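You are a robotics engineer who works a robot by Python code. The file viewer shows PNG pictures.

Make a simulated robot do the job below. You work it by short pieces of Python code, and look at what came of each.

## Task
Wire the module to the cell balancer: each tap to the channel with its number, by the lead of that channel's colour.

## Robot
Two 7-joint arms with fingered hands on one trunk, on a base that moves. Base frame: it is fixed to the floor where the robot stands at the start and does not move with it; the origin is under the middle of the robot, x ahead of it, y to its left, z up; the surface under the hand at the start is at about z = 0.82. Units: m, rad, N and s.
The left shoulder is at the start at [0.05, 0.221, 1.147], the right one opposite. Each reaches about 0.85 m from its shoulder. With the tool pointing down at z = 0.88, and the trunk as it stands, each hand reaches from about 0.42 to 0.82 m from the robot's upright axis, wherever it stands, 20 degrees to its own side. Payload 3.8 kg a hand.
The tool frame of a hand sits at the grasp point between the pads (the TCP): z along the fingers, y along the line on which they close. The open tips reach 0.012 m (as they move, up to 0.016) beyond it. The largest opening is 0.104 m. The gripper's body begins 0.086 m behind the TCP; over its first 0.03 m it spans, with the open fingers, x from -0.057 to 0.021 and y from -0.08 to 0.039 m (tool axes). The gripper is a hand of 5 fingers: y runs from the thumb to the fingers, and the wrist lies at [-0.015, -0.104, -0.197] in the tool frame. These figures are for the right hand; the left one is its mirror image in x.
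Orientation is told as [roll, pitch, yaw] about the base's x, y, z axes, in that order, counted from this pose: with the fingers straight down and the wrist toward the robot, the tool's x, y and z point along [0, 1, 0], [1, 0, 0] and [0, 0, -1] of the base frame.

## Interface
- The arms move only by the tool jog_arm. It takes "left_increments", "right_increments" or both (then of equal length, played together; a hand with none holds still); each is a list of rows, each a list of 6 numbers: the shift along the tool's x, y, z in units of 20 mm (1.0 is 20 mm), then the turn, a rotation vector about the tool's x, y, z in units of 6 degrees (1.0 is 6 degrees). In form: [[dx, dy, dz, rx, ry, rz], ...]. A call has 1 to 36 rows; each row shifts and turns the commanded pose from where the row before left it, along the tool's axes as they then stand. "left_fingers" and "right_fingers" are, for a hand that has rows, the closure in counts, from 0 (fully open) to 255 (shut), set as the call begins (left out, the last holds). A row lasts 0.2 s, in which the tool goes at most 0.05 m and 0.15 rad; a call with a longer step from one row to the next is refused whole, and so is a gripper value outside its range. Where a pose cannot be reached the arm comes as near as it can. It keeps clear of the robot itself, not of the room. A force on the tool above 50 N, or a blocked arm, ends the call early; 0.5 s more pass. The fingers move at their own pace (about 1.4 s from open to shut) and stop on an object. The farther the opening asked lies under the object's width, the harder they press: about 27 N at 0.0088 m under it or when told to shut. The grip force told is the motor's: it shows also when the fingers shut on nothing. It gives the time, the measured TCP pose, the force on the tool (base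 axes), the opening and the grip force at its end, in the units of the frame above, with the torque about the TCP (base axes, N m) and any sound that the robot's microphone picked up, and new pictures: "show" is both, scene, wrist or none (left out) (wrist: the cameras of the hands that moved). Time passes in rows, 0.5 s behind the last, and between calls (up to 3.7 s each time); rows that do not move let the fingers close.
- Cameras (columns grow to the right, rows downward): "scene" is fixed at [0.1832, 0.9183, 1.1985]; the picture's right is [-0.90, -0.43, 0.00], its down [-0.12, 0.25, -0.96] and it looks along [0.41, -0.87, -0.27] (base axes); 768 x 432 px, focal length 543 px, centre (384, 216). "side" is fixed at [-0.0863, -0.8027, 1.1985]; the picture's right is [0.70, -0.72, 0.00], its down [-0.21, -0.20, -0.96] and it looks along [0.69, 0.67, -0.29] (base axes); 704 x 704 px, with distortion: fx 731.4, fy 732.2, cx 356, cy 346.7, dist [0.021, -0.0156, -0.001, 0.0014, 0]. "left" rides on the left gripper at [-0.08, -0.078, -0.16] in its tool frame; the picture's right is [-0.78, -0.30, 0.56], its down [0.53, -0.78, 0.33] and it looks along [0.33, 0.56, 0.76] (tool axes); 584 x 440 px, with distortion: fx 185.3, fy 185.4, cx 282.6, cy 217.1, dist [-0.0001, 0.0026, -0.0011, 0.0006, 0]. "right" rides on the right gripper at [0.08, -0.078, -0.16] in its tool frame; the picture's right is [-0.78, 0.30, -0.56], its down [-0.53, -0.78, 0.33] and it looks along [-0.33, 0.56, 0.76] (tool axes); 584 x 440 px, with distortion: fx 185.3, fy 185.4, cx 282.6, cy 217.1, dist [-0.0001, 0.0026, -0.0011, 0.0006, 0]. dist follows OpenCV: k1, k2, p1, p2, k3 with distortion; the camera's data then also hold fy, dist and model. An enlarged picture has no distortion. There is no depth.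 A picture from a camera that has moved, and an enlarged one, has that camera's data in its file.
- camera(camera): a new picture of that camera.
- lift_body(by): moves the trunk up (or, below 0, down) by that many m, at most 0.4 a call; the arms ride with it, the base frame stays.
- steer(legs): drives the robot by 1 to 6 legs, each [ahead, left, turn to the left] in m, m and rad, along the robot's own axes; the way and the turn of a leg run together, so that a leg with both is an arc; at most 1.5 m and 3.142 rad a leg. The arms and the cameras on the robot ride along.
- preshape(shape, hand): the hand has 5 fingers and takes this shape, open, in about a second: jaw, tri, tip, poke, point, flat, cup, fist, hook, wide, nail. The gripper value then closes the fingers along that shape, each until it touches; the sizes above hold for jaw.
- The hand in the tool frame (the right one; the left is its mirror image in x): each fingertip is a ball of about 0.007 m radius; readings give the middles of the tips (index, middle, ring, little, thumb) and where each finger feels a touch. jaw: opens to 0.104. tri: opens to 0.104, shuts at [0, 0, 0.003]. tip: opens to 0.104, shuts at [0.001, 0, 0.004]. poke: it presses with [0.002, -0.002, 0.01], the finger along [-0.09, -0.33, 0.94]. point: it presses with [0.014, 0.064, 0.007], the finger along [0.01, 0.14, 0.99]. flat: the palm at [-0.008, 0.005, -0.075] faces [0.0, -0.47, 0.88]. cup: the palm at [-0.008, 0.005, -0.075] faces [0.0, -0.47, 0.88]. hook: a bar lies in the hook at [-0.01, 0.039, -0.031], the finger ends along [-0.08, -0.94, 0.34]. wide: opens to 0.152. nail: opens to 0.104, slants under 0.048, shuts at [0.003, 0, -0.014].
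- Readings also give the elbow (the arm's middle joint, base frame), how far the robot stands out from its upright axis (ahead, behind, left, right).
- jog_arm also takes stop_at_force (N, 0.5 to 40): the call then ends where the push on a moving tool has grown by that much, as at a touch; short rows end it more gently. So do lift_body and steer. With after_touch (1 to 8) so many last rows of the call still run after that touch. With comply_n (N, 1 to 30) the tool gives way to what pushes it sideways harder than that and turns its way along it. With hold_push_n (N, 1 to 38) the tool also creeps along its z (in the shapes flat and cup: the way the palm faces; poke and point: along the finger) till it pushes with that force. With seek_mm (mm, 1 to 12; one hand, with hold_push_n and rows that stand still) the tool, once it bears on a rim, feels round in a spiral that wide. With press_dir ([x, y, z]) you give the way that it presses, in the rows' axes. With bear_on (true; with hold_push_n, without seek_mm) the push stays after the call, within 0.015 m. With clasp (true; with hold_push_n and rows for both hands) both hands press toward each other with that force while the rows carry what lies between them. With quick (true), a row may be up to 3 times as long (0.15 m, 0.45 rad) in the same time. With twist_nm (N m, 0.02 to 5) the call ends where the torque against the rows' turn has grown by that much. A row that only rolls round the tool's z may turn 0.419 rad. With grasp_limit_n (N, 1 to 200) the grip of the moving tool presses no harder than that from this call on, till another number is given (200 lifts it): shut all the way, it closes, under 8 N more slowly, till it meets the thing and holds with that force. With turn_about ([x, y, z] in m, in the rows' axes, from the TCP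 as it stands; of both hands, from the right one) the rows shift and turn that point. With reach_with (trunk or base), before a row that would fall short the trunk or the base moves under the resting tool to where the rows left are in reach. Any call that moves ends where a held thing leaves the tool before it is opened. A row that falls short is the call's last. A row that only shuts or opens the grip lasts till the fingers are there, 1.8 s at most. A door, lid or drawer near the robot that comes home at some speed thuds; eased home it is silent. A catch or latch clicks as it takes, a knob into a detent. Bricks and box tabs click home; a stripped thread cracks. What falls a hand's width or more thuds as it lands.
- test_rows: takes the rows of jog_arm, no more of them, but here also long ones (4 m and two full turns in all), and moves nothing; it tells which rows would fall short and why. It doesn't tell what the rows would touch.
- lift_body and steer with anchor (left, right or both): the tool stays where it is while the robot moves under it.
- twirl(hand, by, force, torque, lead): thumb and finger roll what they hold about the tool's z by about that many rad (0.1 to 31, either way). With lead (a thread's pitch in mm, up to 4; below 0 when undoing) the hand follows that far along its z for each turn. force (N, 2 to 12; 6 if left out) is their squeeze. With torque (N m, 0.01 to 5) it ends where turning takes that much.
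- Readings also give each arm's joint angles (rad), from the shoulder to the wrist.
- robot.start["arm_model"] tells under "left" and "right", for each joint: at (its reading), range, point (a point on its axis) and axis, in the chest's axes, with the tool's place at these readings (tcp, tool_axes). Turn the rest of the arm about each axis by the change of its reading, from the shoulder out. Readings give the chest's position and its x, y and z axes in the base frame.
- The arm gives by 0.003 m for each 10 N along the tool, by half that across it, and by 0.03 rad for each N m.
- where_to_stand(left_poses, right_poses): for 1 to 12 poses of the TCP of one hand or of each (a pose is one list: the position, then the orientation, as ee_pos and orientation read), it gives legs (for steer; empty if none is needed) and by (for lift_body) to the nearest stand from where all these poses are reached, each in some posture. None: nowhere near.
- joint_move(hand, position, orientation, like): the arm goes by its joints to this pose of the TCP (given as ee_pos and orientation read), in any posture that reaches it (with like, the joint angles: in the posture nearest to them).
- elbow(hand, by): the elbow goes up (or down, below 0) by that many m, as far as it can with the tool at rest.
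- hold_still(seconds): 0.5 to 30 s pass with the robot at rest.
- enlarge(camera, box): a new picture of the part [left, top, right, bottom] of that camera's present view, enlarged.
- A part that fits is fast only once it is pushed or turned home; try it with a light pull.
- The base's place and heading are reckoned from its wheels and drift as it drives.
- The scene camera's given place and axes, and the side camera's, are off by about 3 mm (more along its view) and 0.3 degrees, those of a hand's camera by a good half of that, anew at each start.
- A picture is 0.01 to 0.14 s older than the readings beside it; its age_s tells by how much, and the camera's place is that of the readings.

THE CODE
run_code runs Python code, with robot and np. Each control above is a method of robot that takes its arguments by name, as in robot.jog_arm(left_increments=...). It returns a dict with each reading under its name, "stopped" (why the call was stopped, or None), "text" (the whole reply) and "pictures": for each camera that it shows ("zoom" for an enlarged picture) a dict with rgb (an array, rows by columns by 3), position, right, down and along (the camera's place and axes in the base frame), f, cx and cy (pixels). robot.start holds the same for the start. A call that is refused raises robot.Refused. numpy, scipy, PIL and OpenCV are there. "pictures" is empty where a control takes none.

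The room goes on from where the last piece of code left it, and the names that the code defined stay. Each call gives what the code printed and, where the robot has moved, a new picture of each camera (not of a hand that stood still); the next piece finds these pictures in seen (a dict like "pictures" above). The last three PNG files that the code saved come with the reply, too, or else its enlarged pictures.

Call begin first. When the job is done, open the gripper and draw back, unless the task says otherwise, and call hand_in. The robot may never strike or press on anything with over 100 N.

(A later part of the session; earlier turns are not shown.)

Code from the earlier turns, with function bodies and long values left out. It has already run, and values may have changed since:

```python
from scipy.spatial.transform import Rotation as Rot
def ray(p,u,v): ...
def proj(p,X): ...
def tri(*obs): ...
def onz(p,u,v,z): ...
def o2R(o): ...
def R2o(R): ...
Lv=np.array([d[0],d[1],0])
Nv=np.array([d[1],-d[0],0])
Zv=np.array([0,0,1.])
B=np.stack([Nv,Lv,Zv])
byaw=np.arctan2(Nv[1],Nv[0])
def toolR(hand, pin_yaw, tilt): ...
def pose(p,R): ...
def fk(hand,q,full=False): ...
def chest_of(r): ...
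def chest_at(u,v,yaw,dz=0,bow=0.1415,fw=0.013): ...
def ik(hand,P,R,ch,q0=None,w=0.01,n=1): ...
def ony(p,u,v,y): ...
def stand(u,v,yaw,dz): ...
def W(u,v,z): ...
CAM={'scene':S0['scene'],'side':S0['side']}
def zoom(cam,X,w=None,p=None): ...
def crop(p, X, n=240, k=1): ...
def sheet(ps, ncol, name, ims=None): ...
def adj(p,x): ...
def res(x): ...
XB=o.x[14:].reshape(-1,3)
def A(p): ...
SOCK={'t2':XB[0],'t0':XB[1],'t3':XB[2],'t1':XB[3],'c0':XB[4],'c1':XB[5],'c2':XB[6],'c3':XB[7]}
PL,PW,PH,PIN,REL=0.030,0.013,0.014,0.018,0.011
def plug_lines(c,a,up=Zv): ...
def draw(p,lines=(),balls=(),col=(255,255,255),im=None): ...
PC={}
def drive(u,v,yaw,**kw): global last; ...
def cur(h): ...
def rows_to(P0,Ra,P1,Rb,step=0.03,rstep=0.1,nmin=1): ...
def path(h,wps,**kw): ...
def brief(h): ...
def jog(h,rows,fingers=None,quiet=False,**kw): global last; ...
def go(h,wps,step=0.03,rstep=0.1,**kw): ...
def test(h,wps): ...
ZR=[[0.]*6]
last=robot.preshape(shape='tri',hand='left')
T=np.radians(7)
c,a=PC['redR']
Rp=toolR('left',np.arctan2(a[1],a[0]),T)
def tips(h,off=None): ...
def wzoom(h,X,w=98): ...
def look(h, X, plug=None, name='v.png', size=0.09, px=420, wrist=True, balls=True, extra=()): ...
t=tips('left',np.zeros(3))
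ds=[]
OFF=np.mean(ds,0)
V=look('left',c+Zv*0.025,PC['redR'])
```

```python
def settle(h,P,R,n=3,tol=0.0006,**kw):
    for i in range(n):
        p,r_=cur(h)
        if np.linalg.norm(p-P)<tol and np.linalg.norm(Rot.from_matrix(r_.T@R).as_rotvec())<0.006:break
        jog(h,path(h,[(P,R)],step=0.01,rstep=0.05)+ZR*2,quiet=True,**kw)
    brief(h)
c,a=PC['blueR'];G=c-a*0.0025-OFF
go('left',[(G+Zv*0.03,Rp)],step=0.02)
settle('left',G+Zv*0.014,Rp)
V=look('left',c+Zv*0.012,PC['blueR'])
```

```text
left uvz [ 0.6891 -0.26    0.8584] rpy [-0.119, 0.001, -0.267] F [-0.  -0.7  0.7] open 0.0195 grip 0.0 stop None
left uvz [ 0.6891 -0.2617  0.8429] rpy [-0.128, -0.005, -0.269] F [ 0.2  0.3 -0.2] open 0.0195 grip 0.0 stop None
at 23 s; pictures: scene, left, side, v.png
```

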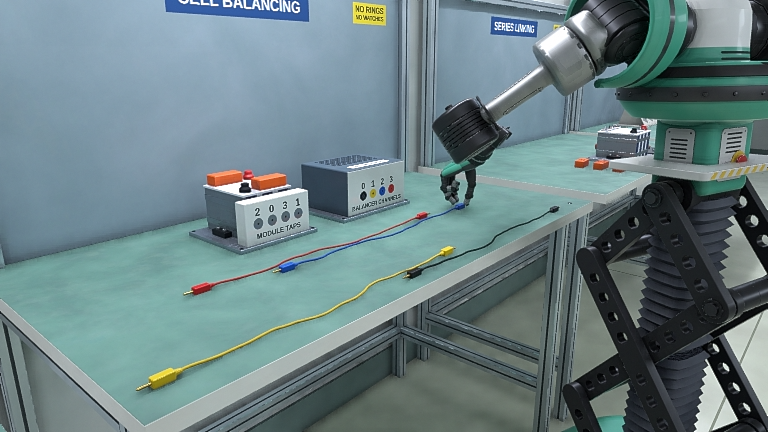

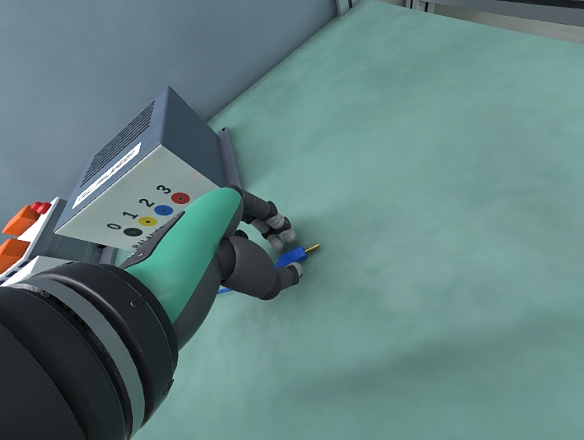

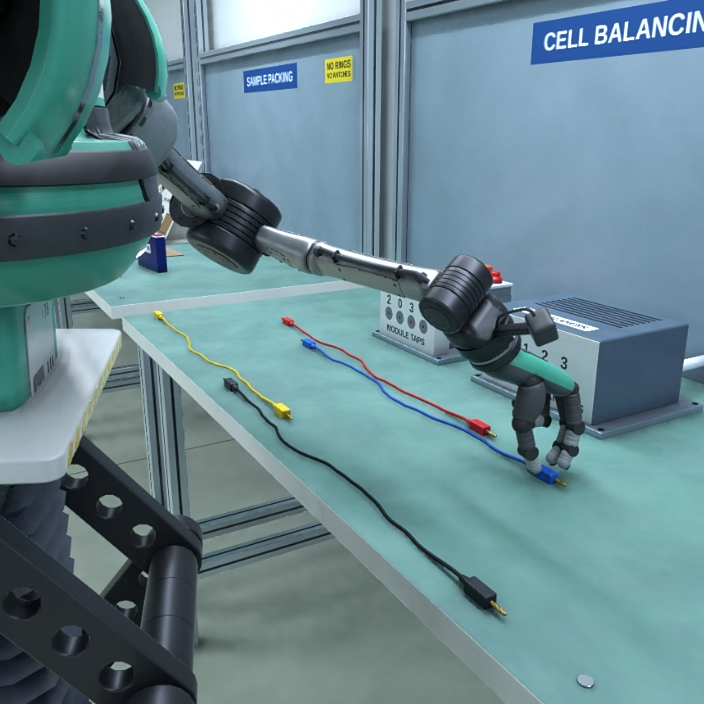

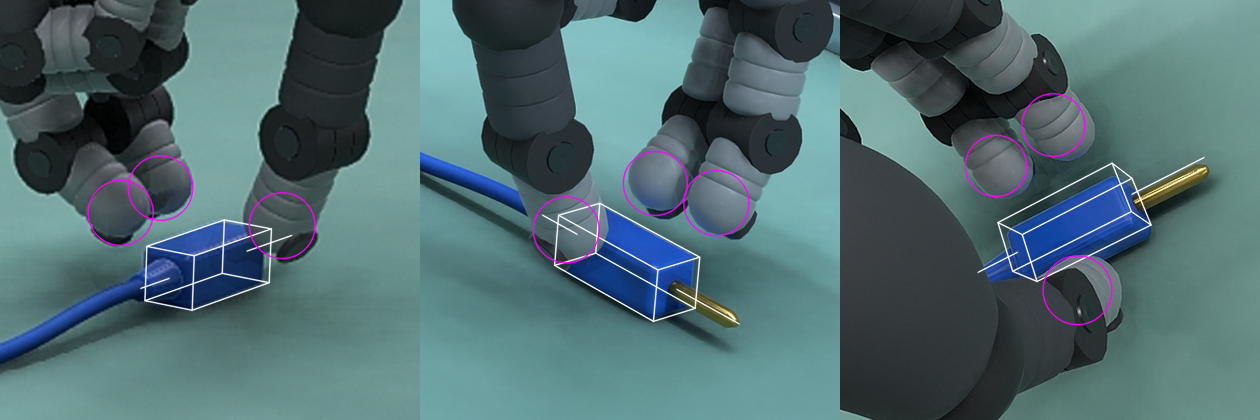

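```python
def shift(h,d,step=0.01,hold=2,**kw):
    P,R=cur(h);return jog(h,rows_to(P,R,P+np.array(d),R,step=step)+ZR*hold,**kw)
shift('left',Lv*0.001-Zv*0.004)
shift('left',-Zv*0.010,step=0.001,hold=0,stop_at_force=3)
print(last['text'])
V=look('left',c+Zv*0.012,PC['blueR'])
```

```text
left uvz [ 0.6892 -0.2613  0.8381] rpy [-0.128, -0.005, -0.269] F [ 0.1 -0.   0. ] open 0.0195 grip 0.1 stop None
left uvz [ 0.6902 -0.2619  0.8338] rpy [-0.126, -0.006, -0.269] F [0.6 1.  3.2] open 0.0191 grip 0.1 stop stopped in row 10 (left hand): the force on the tool changed by as much as was asked; the commanded pose now lies on the row's line, as far along as the tool got
clock: 26.3
left_ee_pos: [0.5929, -0.4399, 0.8338]
left_orientation: [-0.126, -0.006, -0.269]
left_wrist_force: [0.9, 0.8, 3.2]
left_torque: [0.05, -0.05, -0.01]
left_opening: 0.0191
left_grip_force: 0.1
left_shape: tri
left_fingertips: [[-0.0078, 0.0174, 0.0036], [0.0086, 0.0158, 0.0036], [0.0255, -0.0076, -0.0551], [0.0362, -0.0081, -0.0618], [0.0, -0.0184, 0.0033]]
left_touch: [-, [0.0116, 0.014, 0.0116], -, -, -]
left_joint angles: [0.703, 0.726, -1.121, 1.772, 0.271, -1.223, 1.456]
left_elbow: [0.4691, -0.0456, 1.0731]
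right_ee_pos: [0.2499, -0.7279, 1.2098]
right_orientation: [0.002, -0.001, -0.621]
right_wrist_force: [0.2, 0.0, -0.3]
right_torque: [0.01, 0.04, -0.01]
right_opening: 0.0165
right_grip_force: 0.1
right_shape: tri
right_fingertips: [[0.0092, 0.0153, 0.0033], [-0.0086, 0.0161, 0.0039], [-0.0248, -0.0068, -0.0567], [-0.0372, -0.0077, -0.0631], [-0.0001, -0.0159, 0.003]]
right_joint angles: [0.244, 1.874, 0.236, 2.262, 1.641, -1.218, 0.782]
right_elbow: [-0.1688, -0.689, 1.3489]
left joints allow a turn about the tool's z of: [1.047, -2.269]
trunk travel left (down, up): [-0.325, 0.131]
robot x, y, heading: [0.0914, -0.2649, -0.623]
stands out: [0.557, 0.324, 0.471, 0.575]
chest position: [0.0807, -0.2563, 1.2538]
chest axes: [[0.811, -0.5832, -0.0468], [0.5838, 0.8119, 0.0], [0.038, -0.0273, 0.9989]]
stopped in row 10 (left hand): the force on the tool changed by as much as was asked; the commanded pose now lies on the row's line, as far along as the tool got
at 26 s; pictures: scene, left, side, v.png
```

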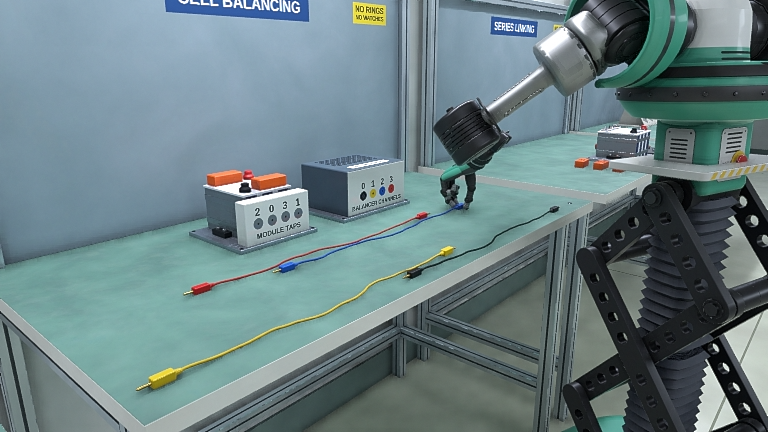

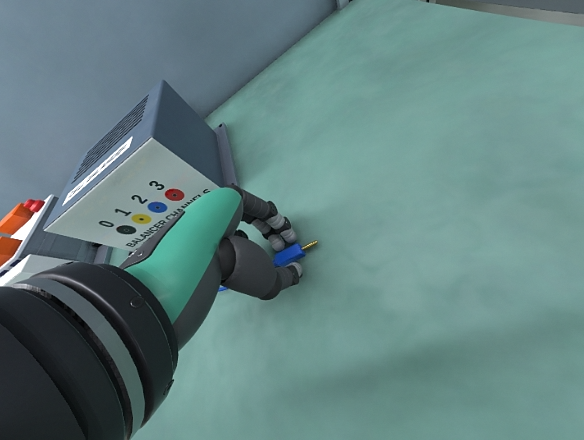

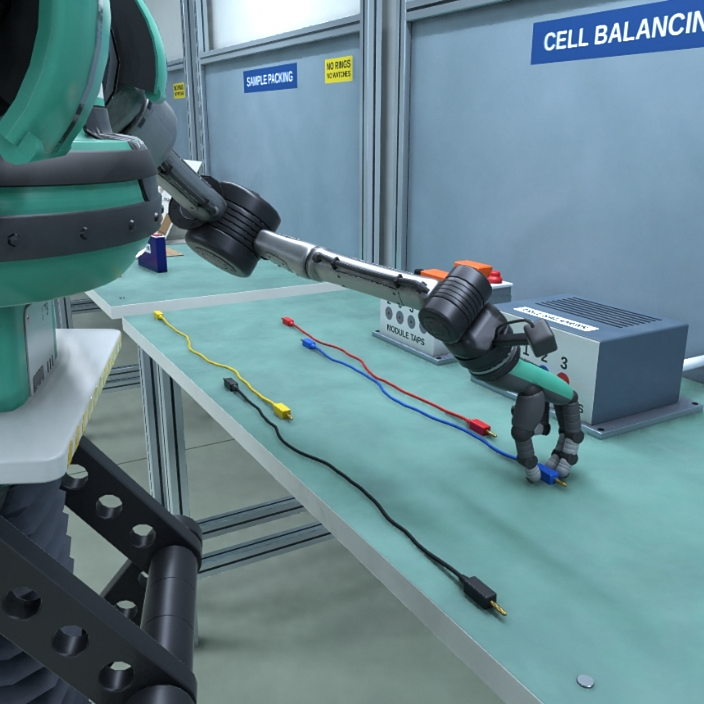

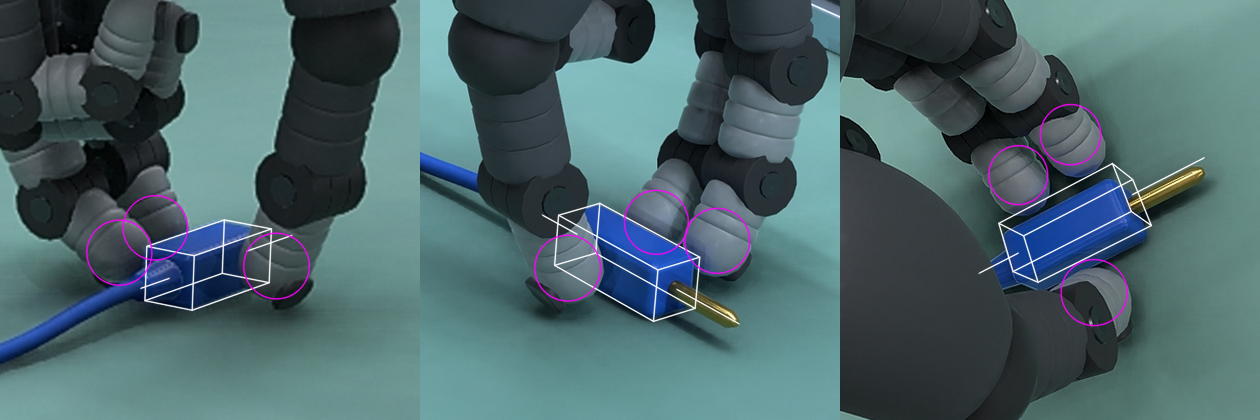

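```python
shift('left',Lv*0.001+Zv*0.0006)
jog('left',ZR*5,fingers=255,grasp_limit_n=20)
print(last['left_fingertips'],last.get('left_touch'))
V=look('left',c+Zv*0.012,PC['blueR'],name='a.png')
shift('left',Zv*0.03,step=0.005)
print(last['left_fingertips'],last.get('left_touch'))
V=look('left',c+Zv*0.035,None,name='b.png',balls=False)
```

```text
left uvz [ 0.6884 -0.2598  0.8342] rpy [-0.128, -0.006, -0.271] F [ 0.2 -0.6  2.3] open 0.0194 grip 0.0 stop None
left uvz [ 0.6894 -0.2606  0.8323] rpy [-0.128, -0.005, -0.269] F [ 0.1 -0.3  1.7] open 0.0074 grip 20.0 stop None
[[-0.0089, 0.0099, 0.0037], [0.0083, 0.0107, 0.0035], [0.0245, -0.0063, -0.064], [0.0356, -0.0065, -0.0692], [0.0002, -0.0123, 0.0026]] [[-0.009, 0.0059, 0.0039], [0.0108, 0.0068, 0.0033], None, None, [0.0, -0.0064, 0.0032]]
left uvz [ 0.6889 -0.2596  0.8631] rpy [-0.128, -0.005, -0.269] F [ 0.5 -0.1 -0.2] open 0.0078 grip 20.6 stop None
[[-0.0076, 0.0103, 0.0039], [0.01, 0.0107, 0.0032], [0.0255, -0.0032, -0.0666], [0.0373, -0.0064, -0.0707], [-0.0002, -0.0115, 0.0022]] [[-0.0075, 0.0054, 0.0036], [0.0101, 0.0072, 0.0032], None, None, [-0.0001, -0.0071, 0.0035]]
at 31 s; pictures: scene, left, side, a.png, b.png
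```

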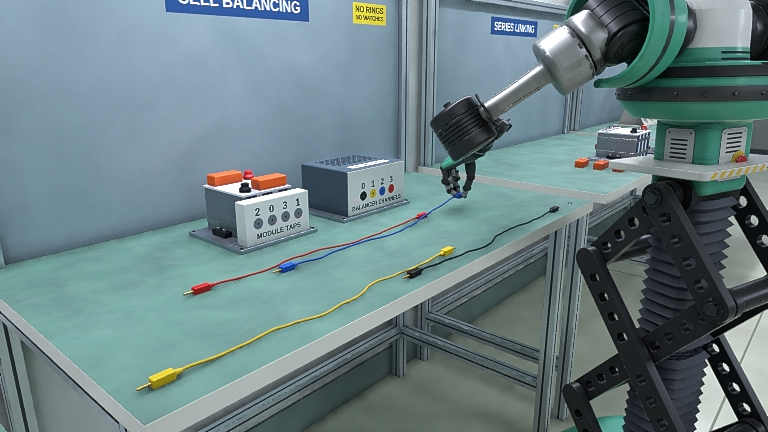

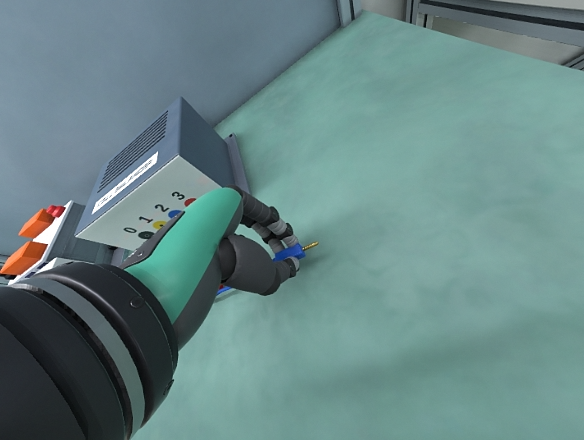

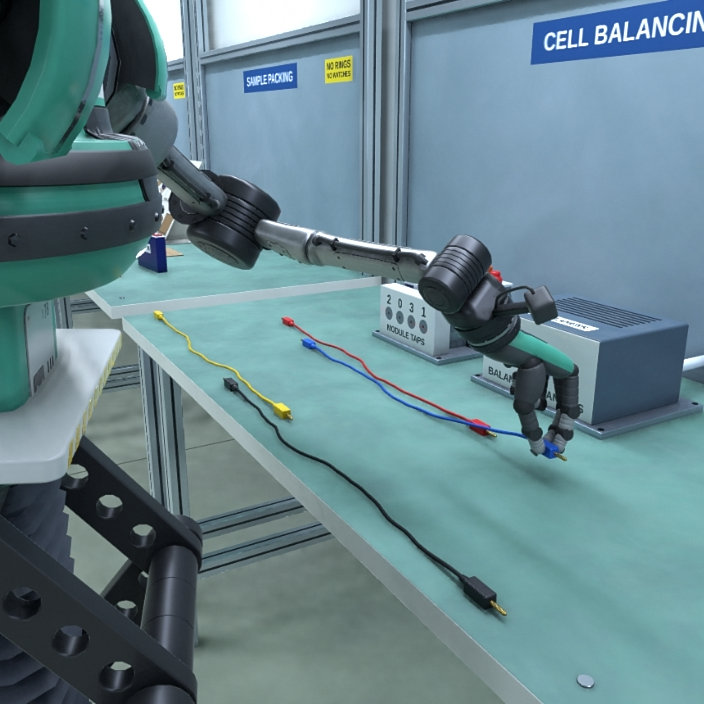

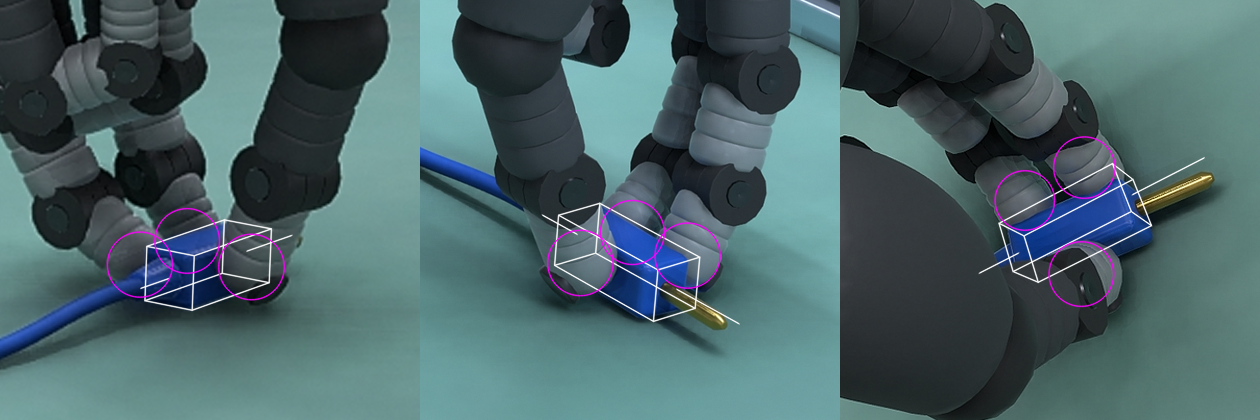

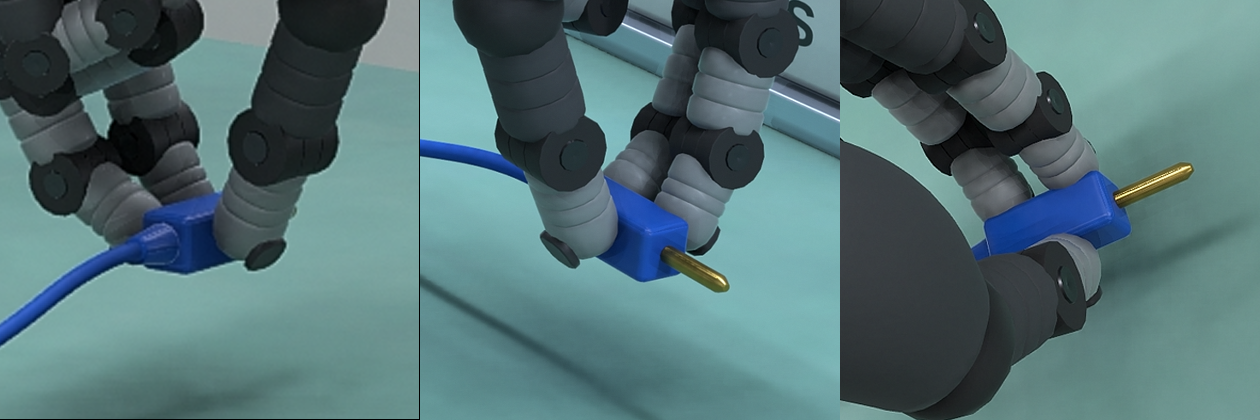

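```python
shift('left',-Nv*0.08-Lv*0.003,step=0.01)
shift('left',-Zv*0.025,step=0.005)
shift('left',-Zv*0.010,step=0.001,hold=0,stop_at_force=2.5)
jog('left',ZR*4,fingers=203)
shift('left',Zv*0.05,step=0.01)
print(last['left_fingertips'])
V=look('left',PC['redR'][0],PC['redR'],wrist=False,balls=False)
```

```text
left uvz [ 0.6082 -0.2609  0.8631] rpy [-0.128, -0.005, -0.269] F [ 0.2  0.1 -0.5] open 0.0078 grip 20.5 stop None
left uvz [ 0.6082 -0.2622  0.8387] rpy [-0.128, -0.005, -0.271] F [-0.2 -0.3 -0. ] open 0.0075 grip 20.1 stop None
left uvz [ 0.6087 -0.2637  0.8334] rpy [-0.128, -0.005, -0.269] F [ 0.8 -0.8  1.6] open 0.0076 grip 20.1 stop stopped in row 9 (left hand): the force on the tool changed by as much as was asked; the commanded pose now lies on the row's line, as far along as the tool got
left uvz [ 0.6103 -0.2629  0.8339] rpy [-0.128, -0.006, -0.269] F [-0.3  0.   1.5] open 0.0236 grip 0.2 stop None
left uvz [ 0.6103 -0.2633  0.8836] rpy [-0.128, -0.005, -0.269] F [-0.1 -0.4  0.7] open 0.0221 grip 0.0 stop None
[[-0.0085, 0.0182, 0.0042], [0.0073, 0.017, 0.0039], [0.0246, -0.007, -0.0556], [0.0357, -0.0097, -0.062], [0.0005, -0.0197, 0.003]]
at 41 s; pictures: scene, left, side, v.png
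```

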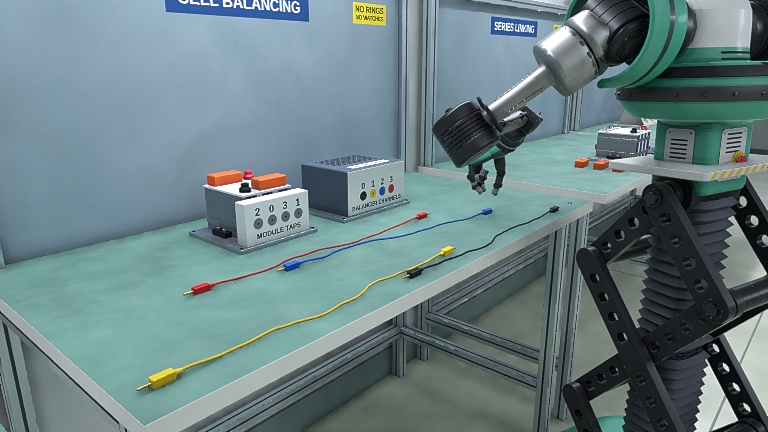

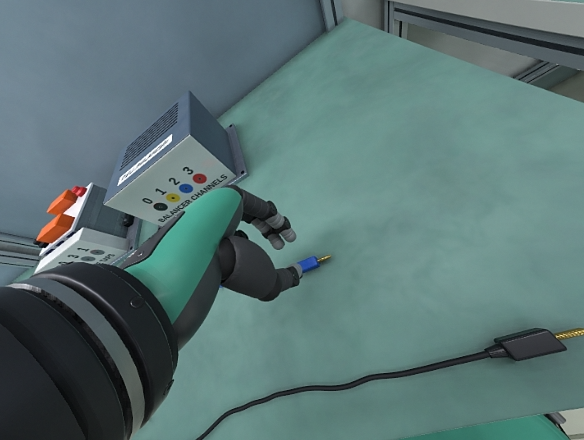

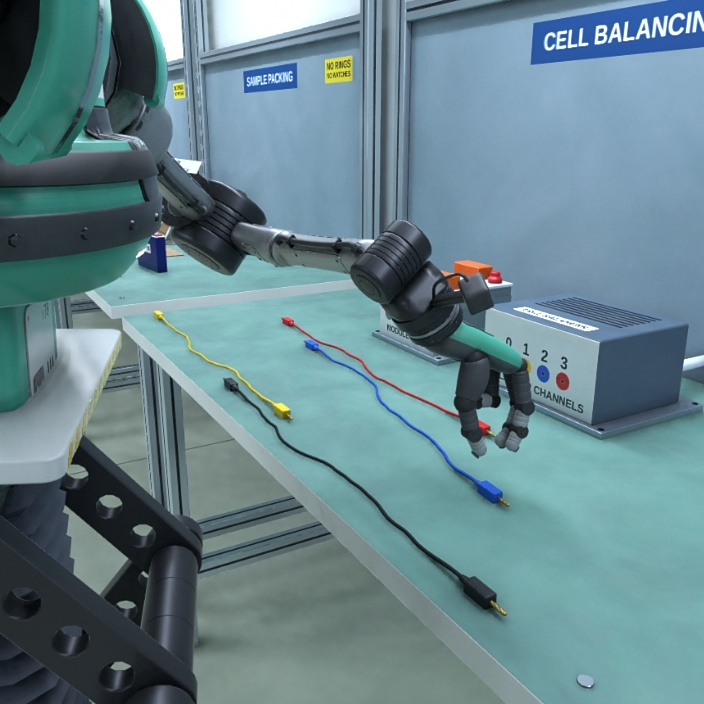

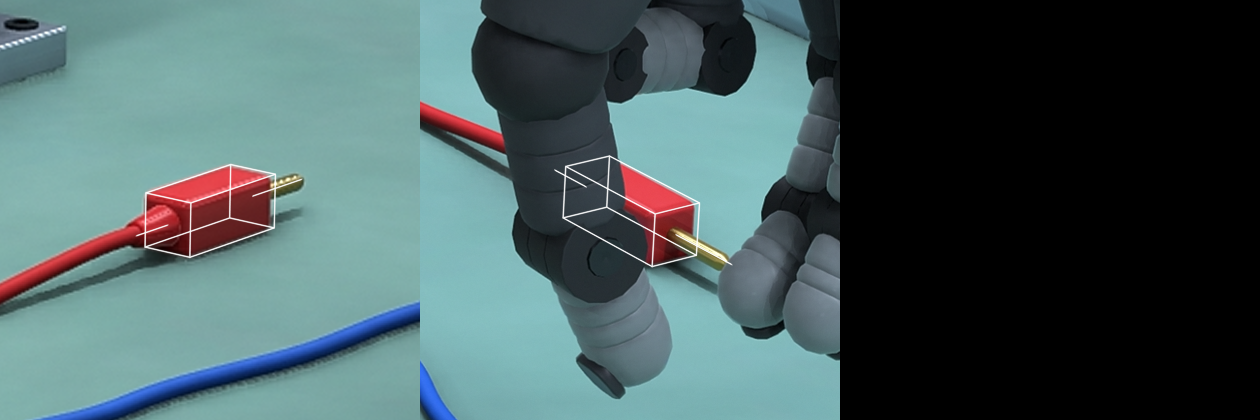

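```python
def hover(h,c,a,back=0.002,high=0.06):
    R=toolR(h,np.arctan2(a[1],a[0]),T);G=c-a*back-OFF
    P,_=cur(h);z=max(P[2],G[2]+high)
    go(h,[(np.r_[P[:2],z],None),(np.r_[G[:2],G[2]+high],R),(G+Zv*0.03,R)],step=0.025,fingers=203,quiet=True)
    jog(h,ZR*2,quiet=True)
    jog(h,path(h,[(G+Zv*0.014,R)],step=0.005)+ZR*2)
    print('err',B@(cur(h)[0]-G))
    return G,R
def grab(h,G,R,force=20):
    P,_=cur(h);d=G-P;d[2]=-0.003
    shift(h,d,quiet=True)
    shift(h,-Zv*0.012,step=0.001,hold=0,stop_at_force=2.5)
    print(last.get(h+'_touch'),'err',B@(cur(h)[0]-G))
    shift(h,Zv*0.0005,hold=0,quiet=True)
    jog(h,ZR*5,fingers=255,grasp_limit_n=force)
    shift(h,Zv*0.03,step=0.005)
    print(last[h+'_fingertips'],last.get(h+'_touch'))
c,a=PC['redR'];G,R=hover('left',c,a)
V=look('left',c+Zv*0.012,PC['redR'],name='a.png')
```

```text
left uvz [ 0.7121 -0.1198  0.8425] rpy [-0.125, -0.001, -0.274] F [ 0.1  0.4 -0.1] open 0.0221 grip 0.1 stop None
err [0.0016 0.0006 0.0148]
at 45 s; pictures: scene, left, side, a.png
```

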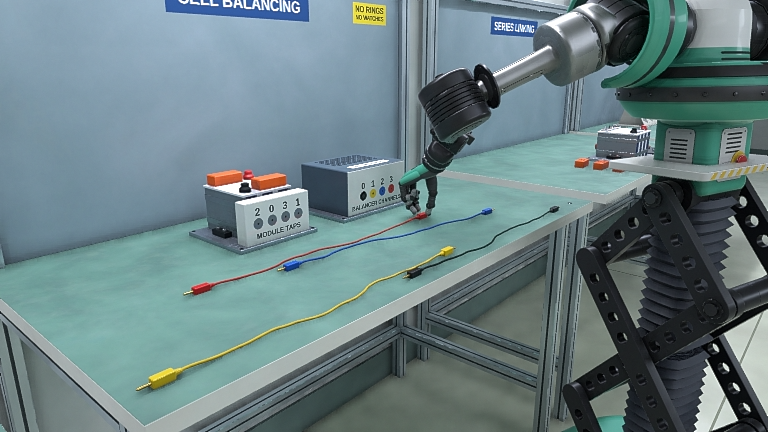

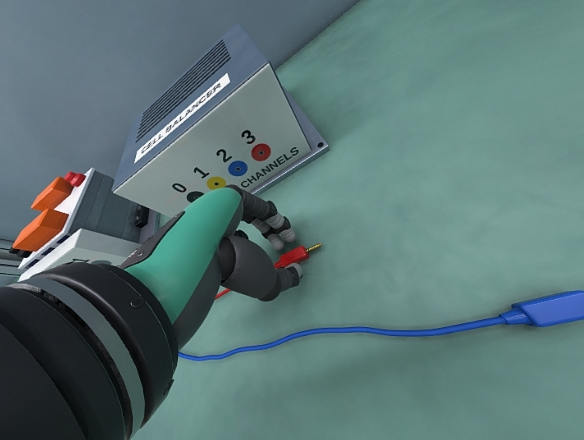

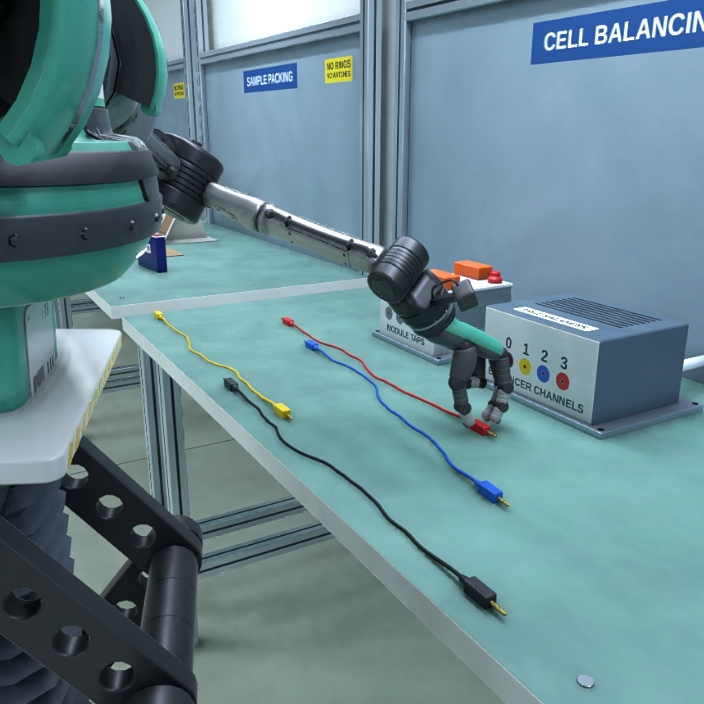

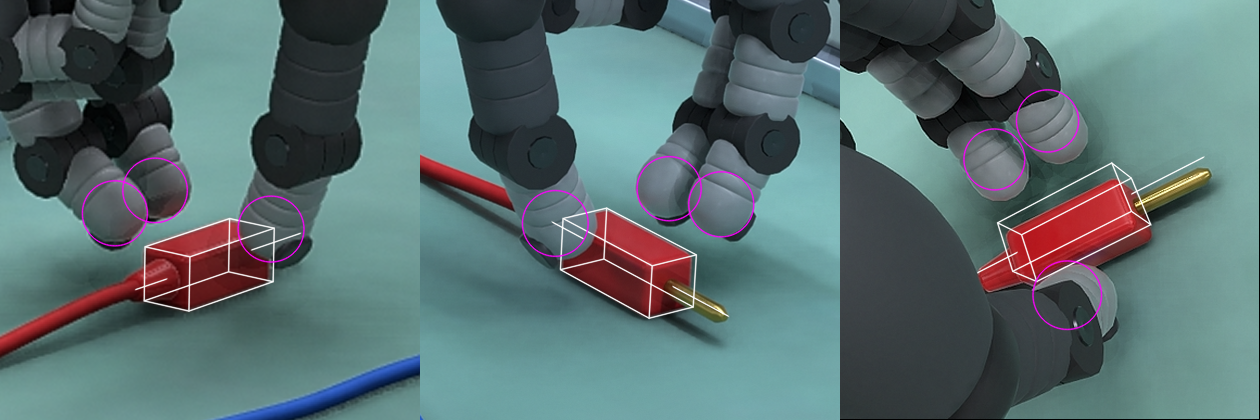

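```python
grab('left',G,R)
V=look('left',c+Zv*0.035,None,name='b.png',balls=False)
Ri=toolR('left',byaw,T)
pre=SOCK['c3']-OFF-Nv*0.075+Zv*0.005
test('left',[(cur('left')[0]+Zv*0.03,None),(pre,Ri),(pre+Nv*0.065,Ri)])
```

```text
left uvz [ 0.7108 -0.1223  0.8337] rpy [-0.125, -0.003, -0.274] F [-0.8 -0.6  1.9] open 0.0217 grip 0.2 stop stopped in row 12 (left hand): the force on the tool changed by as much as was asked; the commanded pose now lies on the row's line, as far along as the tool got
[None, [0.0124, 0.0152, 0.012], None, None, None] err [ 0.0003 -0.0019  0.006 ]
left uvz [ 0.7107 -0.1216  0.8338] rpy [-0.127, -0.001, -0.274] F [ 0.2 -0.   0.8] open 0.0064 grip 20.1 stop None
left uvz [ 0.7107 -0.1211  0.8633] rpy [-0.125, -0.001, -0.272] F [0.  0.1 0. ] open 0.0065 grip 19.6 stop None
[[-0.0083, 0.0086, 0.0043], [0.0104, 0.0105, 0.004], [0.0252, -0.0052, -0.0659], [0.0363, -0.006, -0.0714], [0.0008, -0.0134, 0.0035]] [[-0.0088, 0.0043, 0.0041], [0.01, 0.0064, 0.0037], None, None, [-0.0007, -0.0076, 0.0035]]
every row is in reach
left fingertips at the last pose, as now bent (base frame): [[0.76, -0.354, 0.879], [0.742, -0.348, 0.877], [0.715, -0.356, 0.944], [0.703, -0.354, 0.948], [0.744, -0.372, 0.879]]
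at 53 s; pictures: scene, left, side, b.png
```

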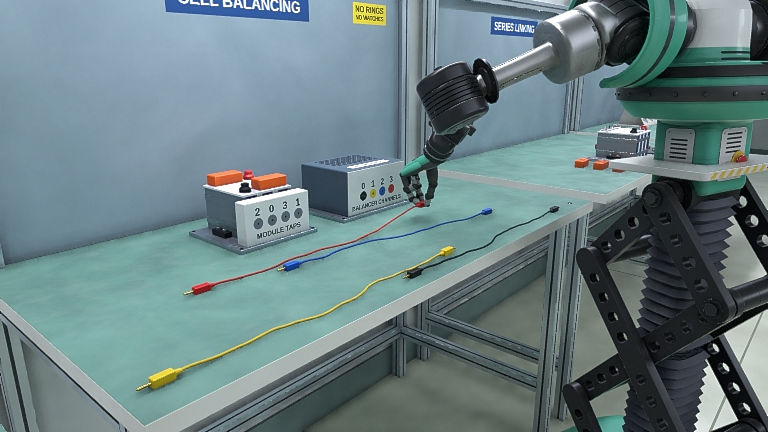

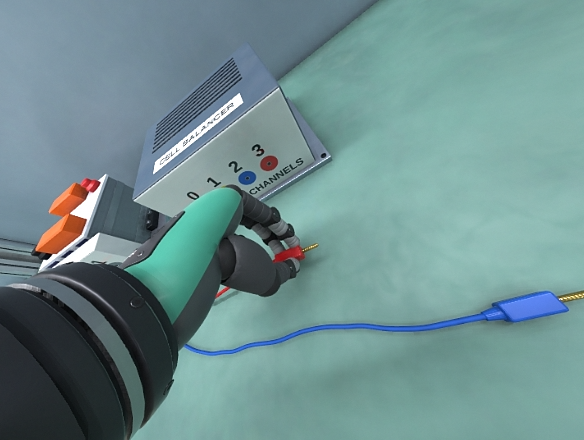

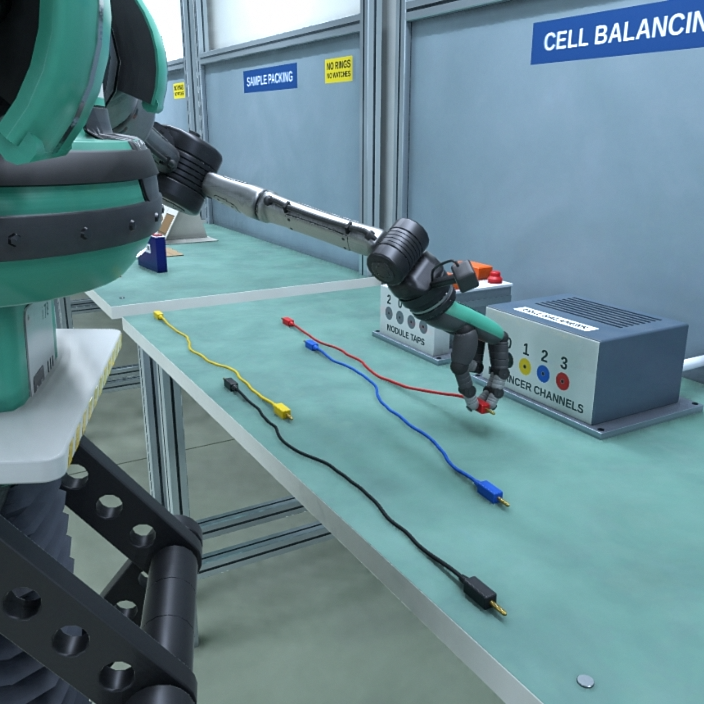

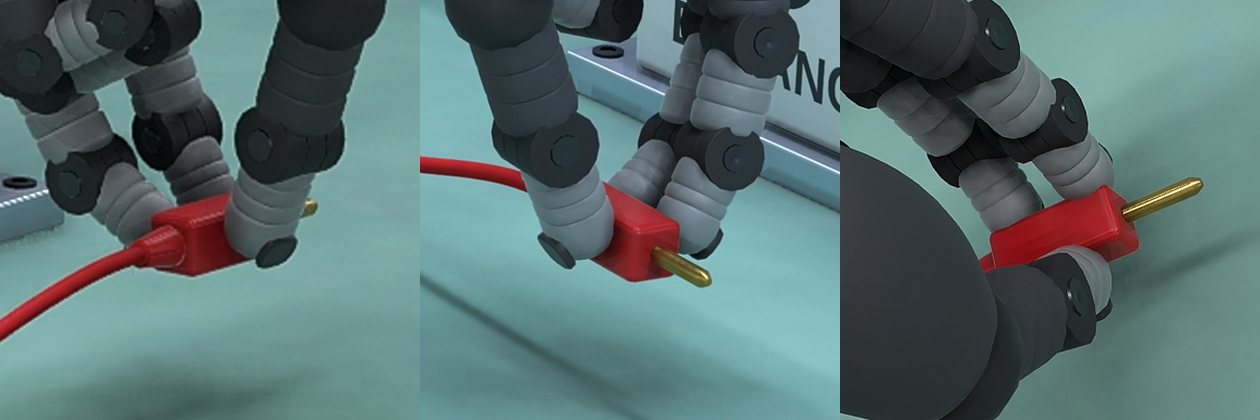

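```python
go('left',[(cur('left')[0]+Zv*0.02,None),(pre,Ri)],step=0.01,rstep=0.08);jog('left',ZR*2)
print(last['left_joint angles'],last['left_elbow'],last['left_fingertips'],last.get('left_touch'))
V=look('left',cur('left')[0]+OFF+Nv*0.008,None,name='b.png',balls=True)
```

```text
left uvz [ 0.7529 -0.1425  0.8814] rpy [-0.126, -0.009, 1.295] F [-1.1  0.1 -0.4] open 0.0064 grip 20.7 stop None
left uvz [ 0.7528 -0.1417  0.8826] rpy [-0.125, -0.008, 1.294] F [0.1 0.3 0.1] open 0.0064 grip 20.3 stop None
[0.949, 0.51, -1.035, 1.283, 0.485, -2.014, 2.47] [0.4905, -0.1274, 1.0948] [[-0.0102, 0.0079, 0.0047], [0.0084, 0.0104, 0.0035], [0.0252, -0.0052, -0.0659], [0.0363, -0.006, -0.0714], [0.0002, -0.0124, 0.0027]] [[-0.0103, 0.0043, 0.0036], [0.0102, 0.0053, 0.0035], None, None, [-0.0004, -0.0092, 0.0034]]
at 59 s; pictures: scene, left, side, b.png
```

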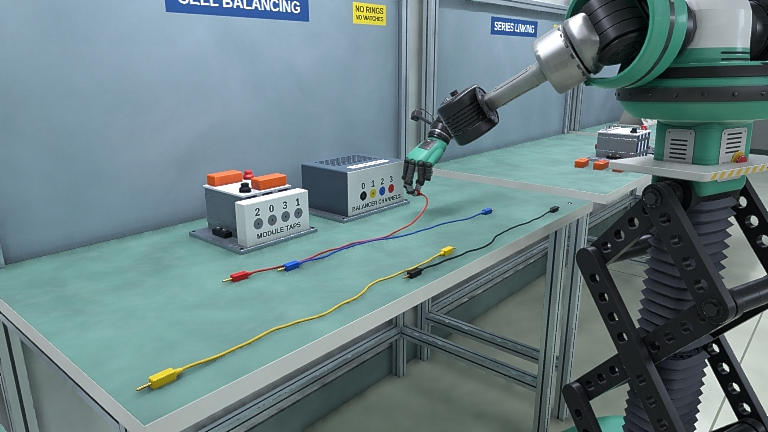

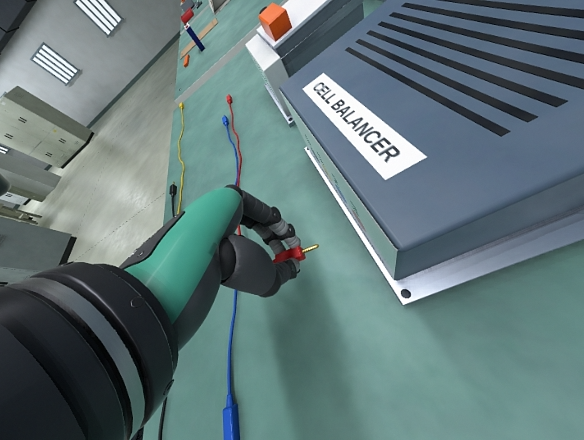

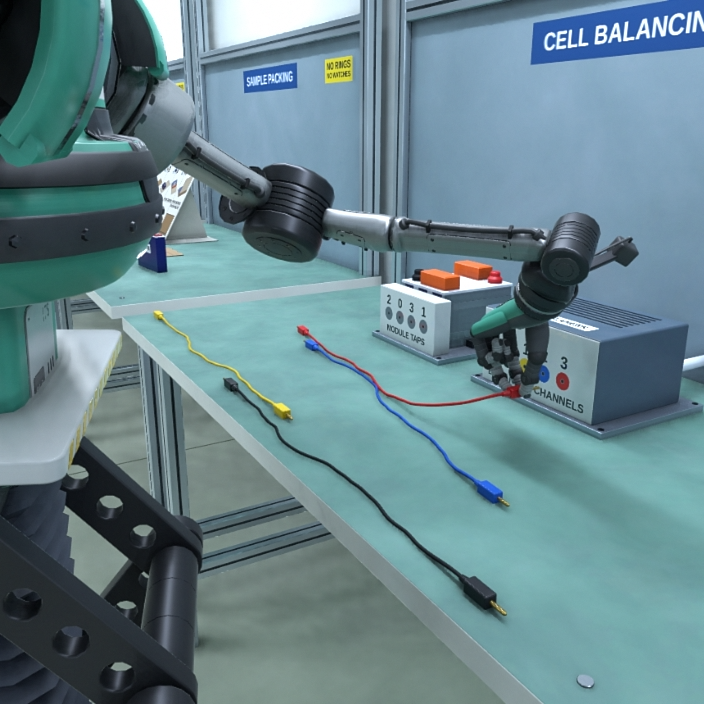

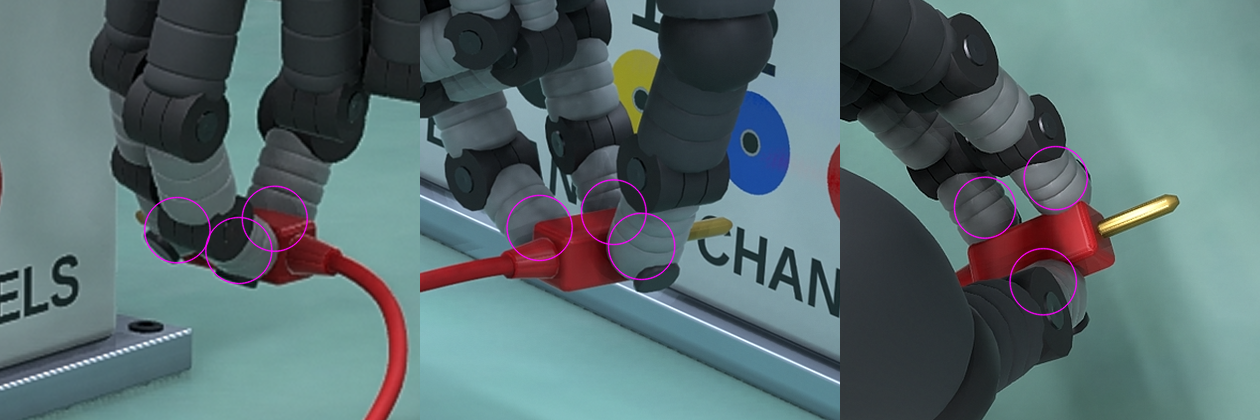

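```python
V=look('left',cur('left')[0]+OFF+Nv*0.005,None,name='b.png',balls=False,size=0.07,px=520)
```

```text
at 59 s; pictures: b.png
```

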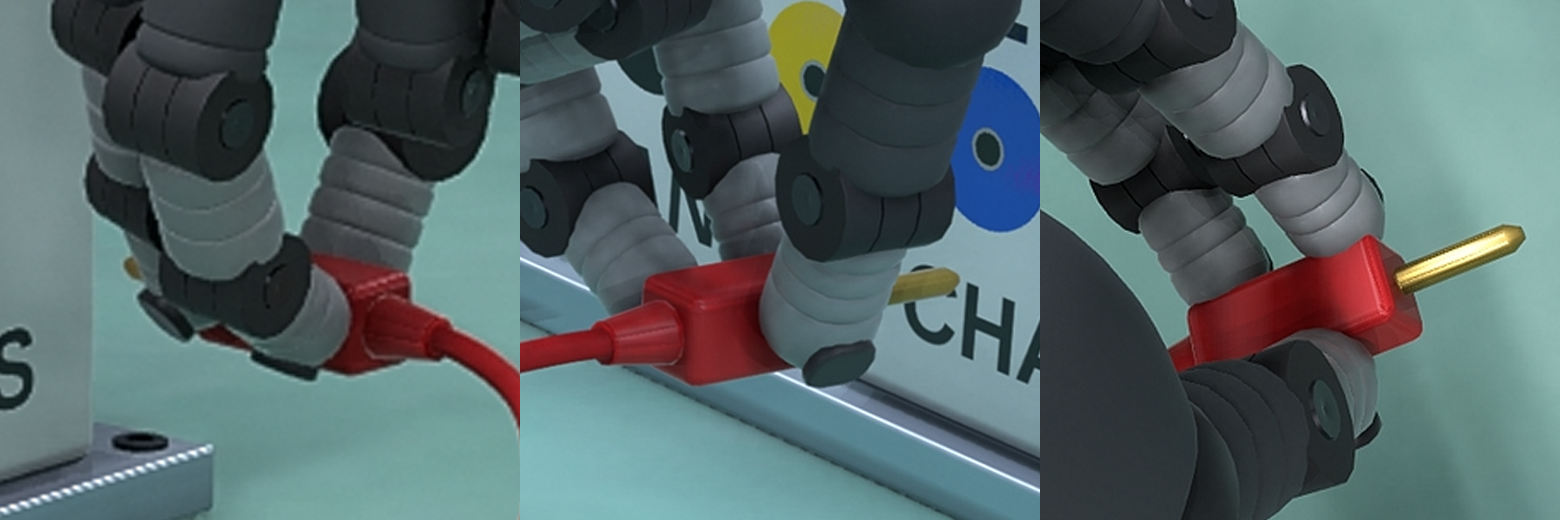

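```python
def ang(a):
    b=B@a;return np.degrees([np.arctan2(b[1],b[0]),np.arcsin(b[2]/np.linalg.norm(b))]).round(1)
tp,e1=tri((V[0],124,264),(V[1],960,277));re,e2=tri((V[0],440,339),(V[1],604,342))
print(B@tp,e1,B@re,e2,np.linalg.norm(tp-re),'yaw,pitch',ang(tp-re))
def plane(p,q1,q2):
    n=np.cross(ray(p,*q1)[1],ray(p,*q2)[1]);return n/np.linalg.norm(n)
d=np.cross(plane(V[1],(960,277),(604,342)),plane(V[2],(1524,234),(1400,280)));d*=np.sign(d@Nv);print(ang(d))
print('wrist px of tip',proj(V[2],tp),proj(V[2],tp-(tp-re)/np.linalg.norm(tp-re)*PIN))
P,R=cur('left');print('in hand',R.T@(tp-OFF-P),R.T@(tp-re)/np.linalg.norm(tp-re))
```

```text
[ 0.7869 -0.1418  0.8774] [0.0001, 0.0001] [ 0.7287 -0.1364  0.8769] [0.0, 0.0] 0.05842764883203438 yaw,pitch [-5.3  0.5]
[-7.8  1.7]
wrist px of tip [[1511.6714  211.6655]] [[1389.723   262.6367]]
in hand [-0.0319 -0.0054  0.0097] [-0.9892 -0.0903  0.1154]
at 59 s; pictures: none, as the robot has not moved
```

```python
def sethand(h,tp,re):
    global tipT,axT
    P,R=cur(h);tipT=R.T@(tp-OFF-P);axT=R.T@(tp-re)/np.linalg.norm(tp-re);print('in hand',tipT,axT)
def held(h):
    P,R=cur(h);a=R@axT;t=P+OFF+R@tipT;return t-a*(PIN+PL/2),a
def aim(h,s,gap,R=None):
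    P,Rc=cur(h);R=Rc if R is None else R;a=R@axT;k=np.cross(a,Nv)
    R=Rot.from_rotvec(k/max(1e-9,np.linalg.norm(k))*np.arcsin(np.linalg.norm(k))).as_matrix()@R
    return SOCK[s]-Nv*gap-OFF-R@tipT,R
def tiperr(h,s):
    P,R=cur(h);e=B@(P+OFF+R@tipT-SOCK[s]);print('tip - socket (mm)',(e*1000).round(1),'yaw,pitch',ang(R@axT));return e
sethand('left',tp,re)
P1,R1=aim('left','c3',0.02);go('left',[(P1,R1)],step=0.005,rstep=0.03);jog('left',ZR*2,quiet=True);tiperr('left','c3')
P1,R1=aim('left','c3',0.005);jog('left',path('left',[(P1,R1)],step=0.003)+ZR*2);tiperr('left','c3')
def lookS(h,s,name='s.png',size=0.05,px=520,wrist=False,back=0.012):
    S=SOCK[s];P,R=cur(h);t=P+OFF+R@tipT
    ex=[(S-Nv*0.012,S-Nv*0.006),(S+Zv*0.004,S+Zv*0.008),(S-Zv*0.004,S-Zv*0.008),(t+Zv*0.003,t+Zv*0.005),(t-Zv*0.003,t-Zv*0.005)][1:]
    return look(h,S-Nv*back,None,name=name,size=size,px=px,wrist=wrist,balls=False,extra=ex)
V=lookS('left','c3');print(last['left_joint angles'])
```

```text
in hand [-0.0319 -0.0054  0.0097] [-0.9892 -0.0903  0.1154]
left uvz [ 0.7759 -0.141   0.881 ] rpy [-0.113, -0.004, 1.386] F [ 0.2 -0.4 -0.2] open 0.0063 grip 19.8 stop None
tip - socket (mm) [-20.5  -0.9  -1.3] yaw,pitch [-0.  -0.3]
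left uvz [ 0.7918 -0.1401  0.8811] rpy [-0.112, -0.003, 1.385] F [-0.1  0.2  0.2] open 0.0063 grip 20.3 stop None
tip - socket (mm) [-4.4  0.  -1.1] yaw,pitch [-0.  -0.2]
[1.047, 0.387, -1.021, 0.969, 0.466, -1.941, 2.419]
at 62 s; pictures: scene, left, side, s.png
```

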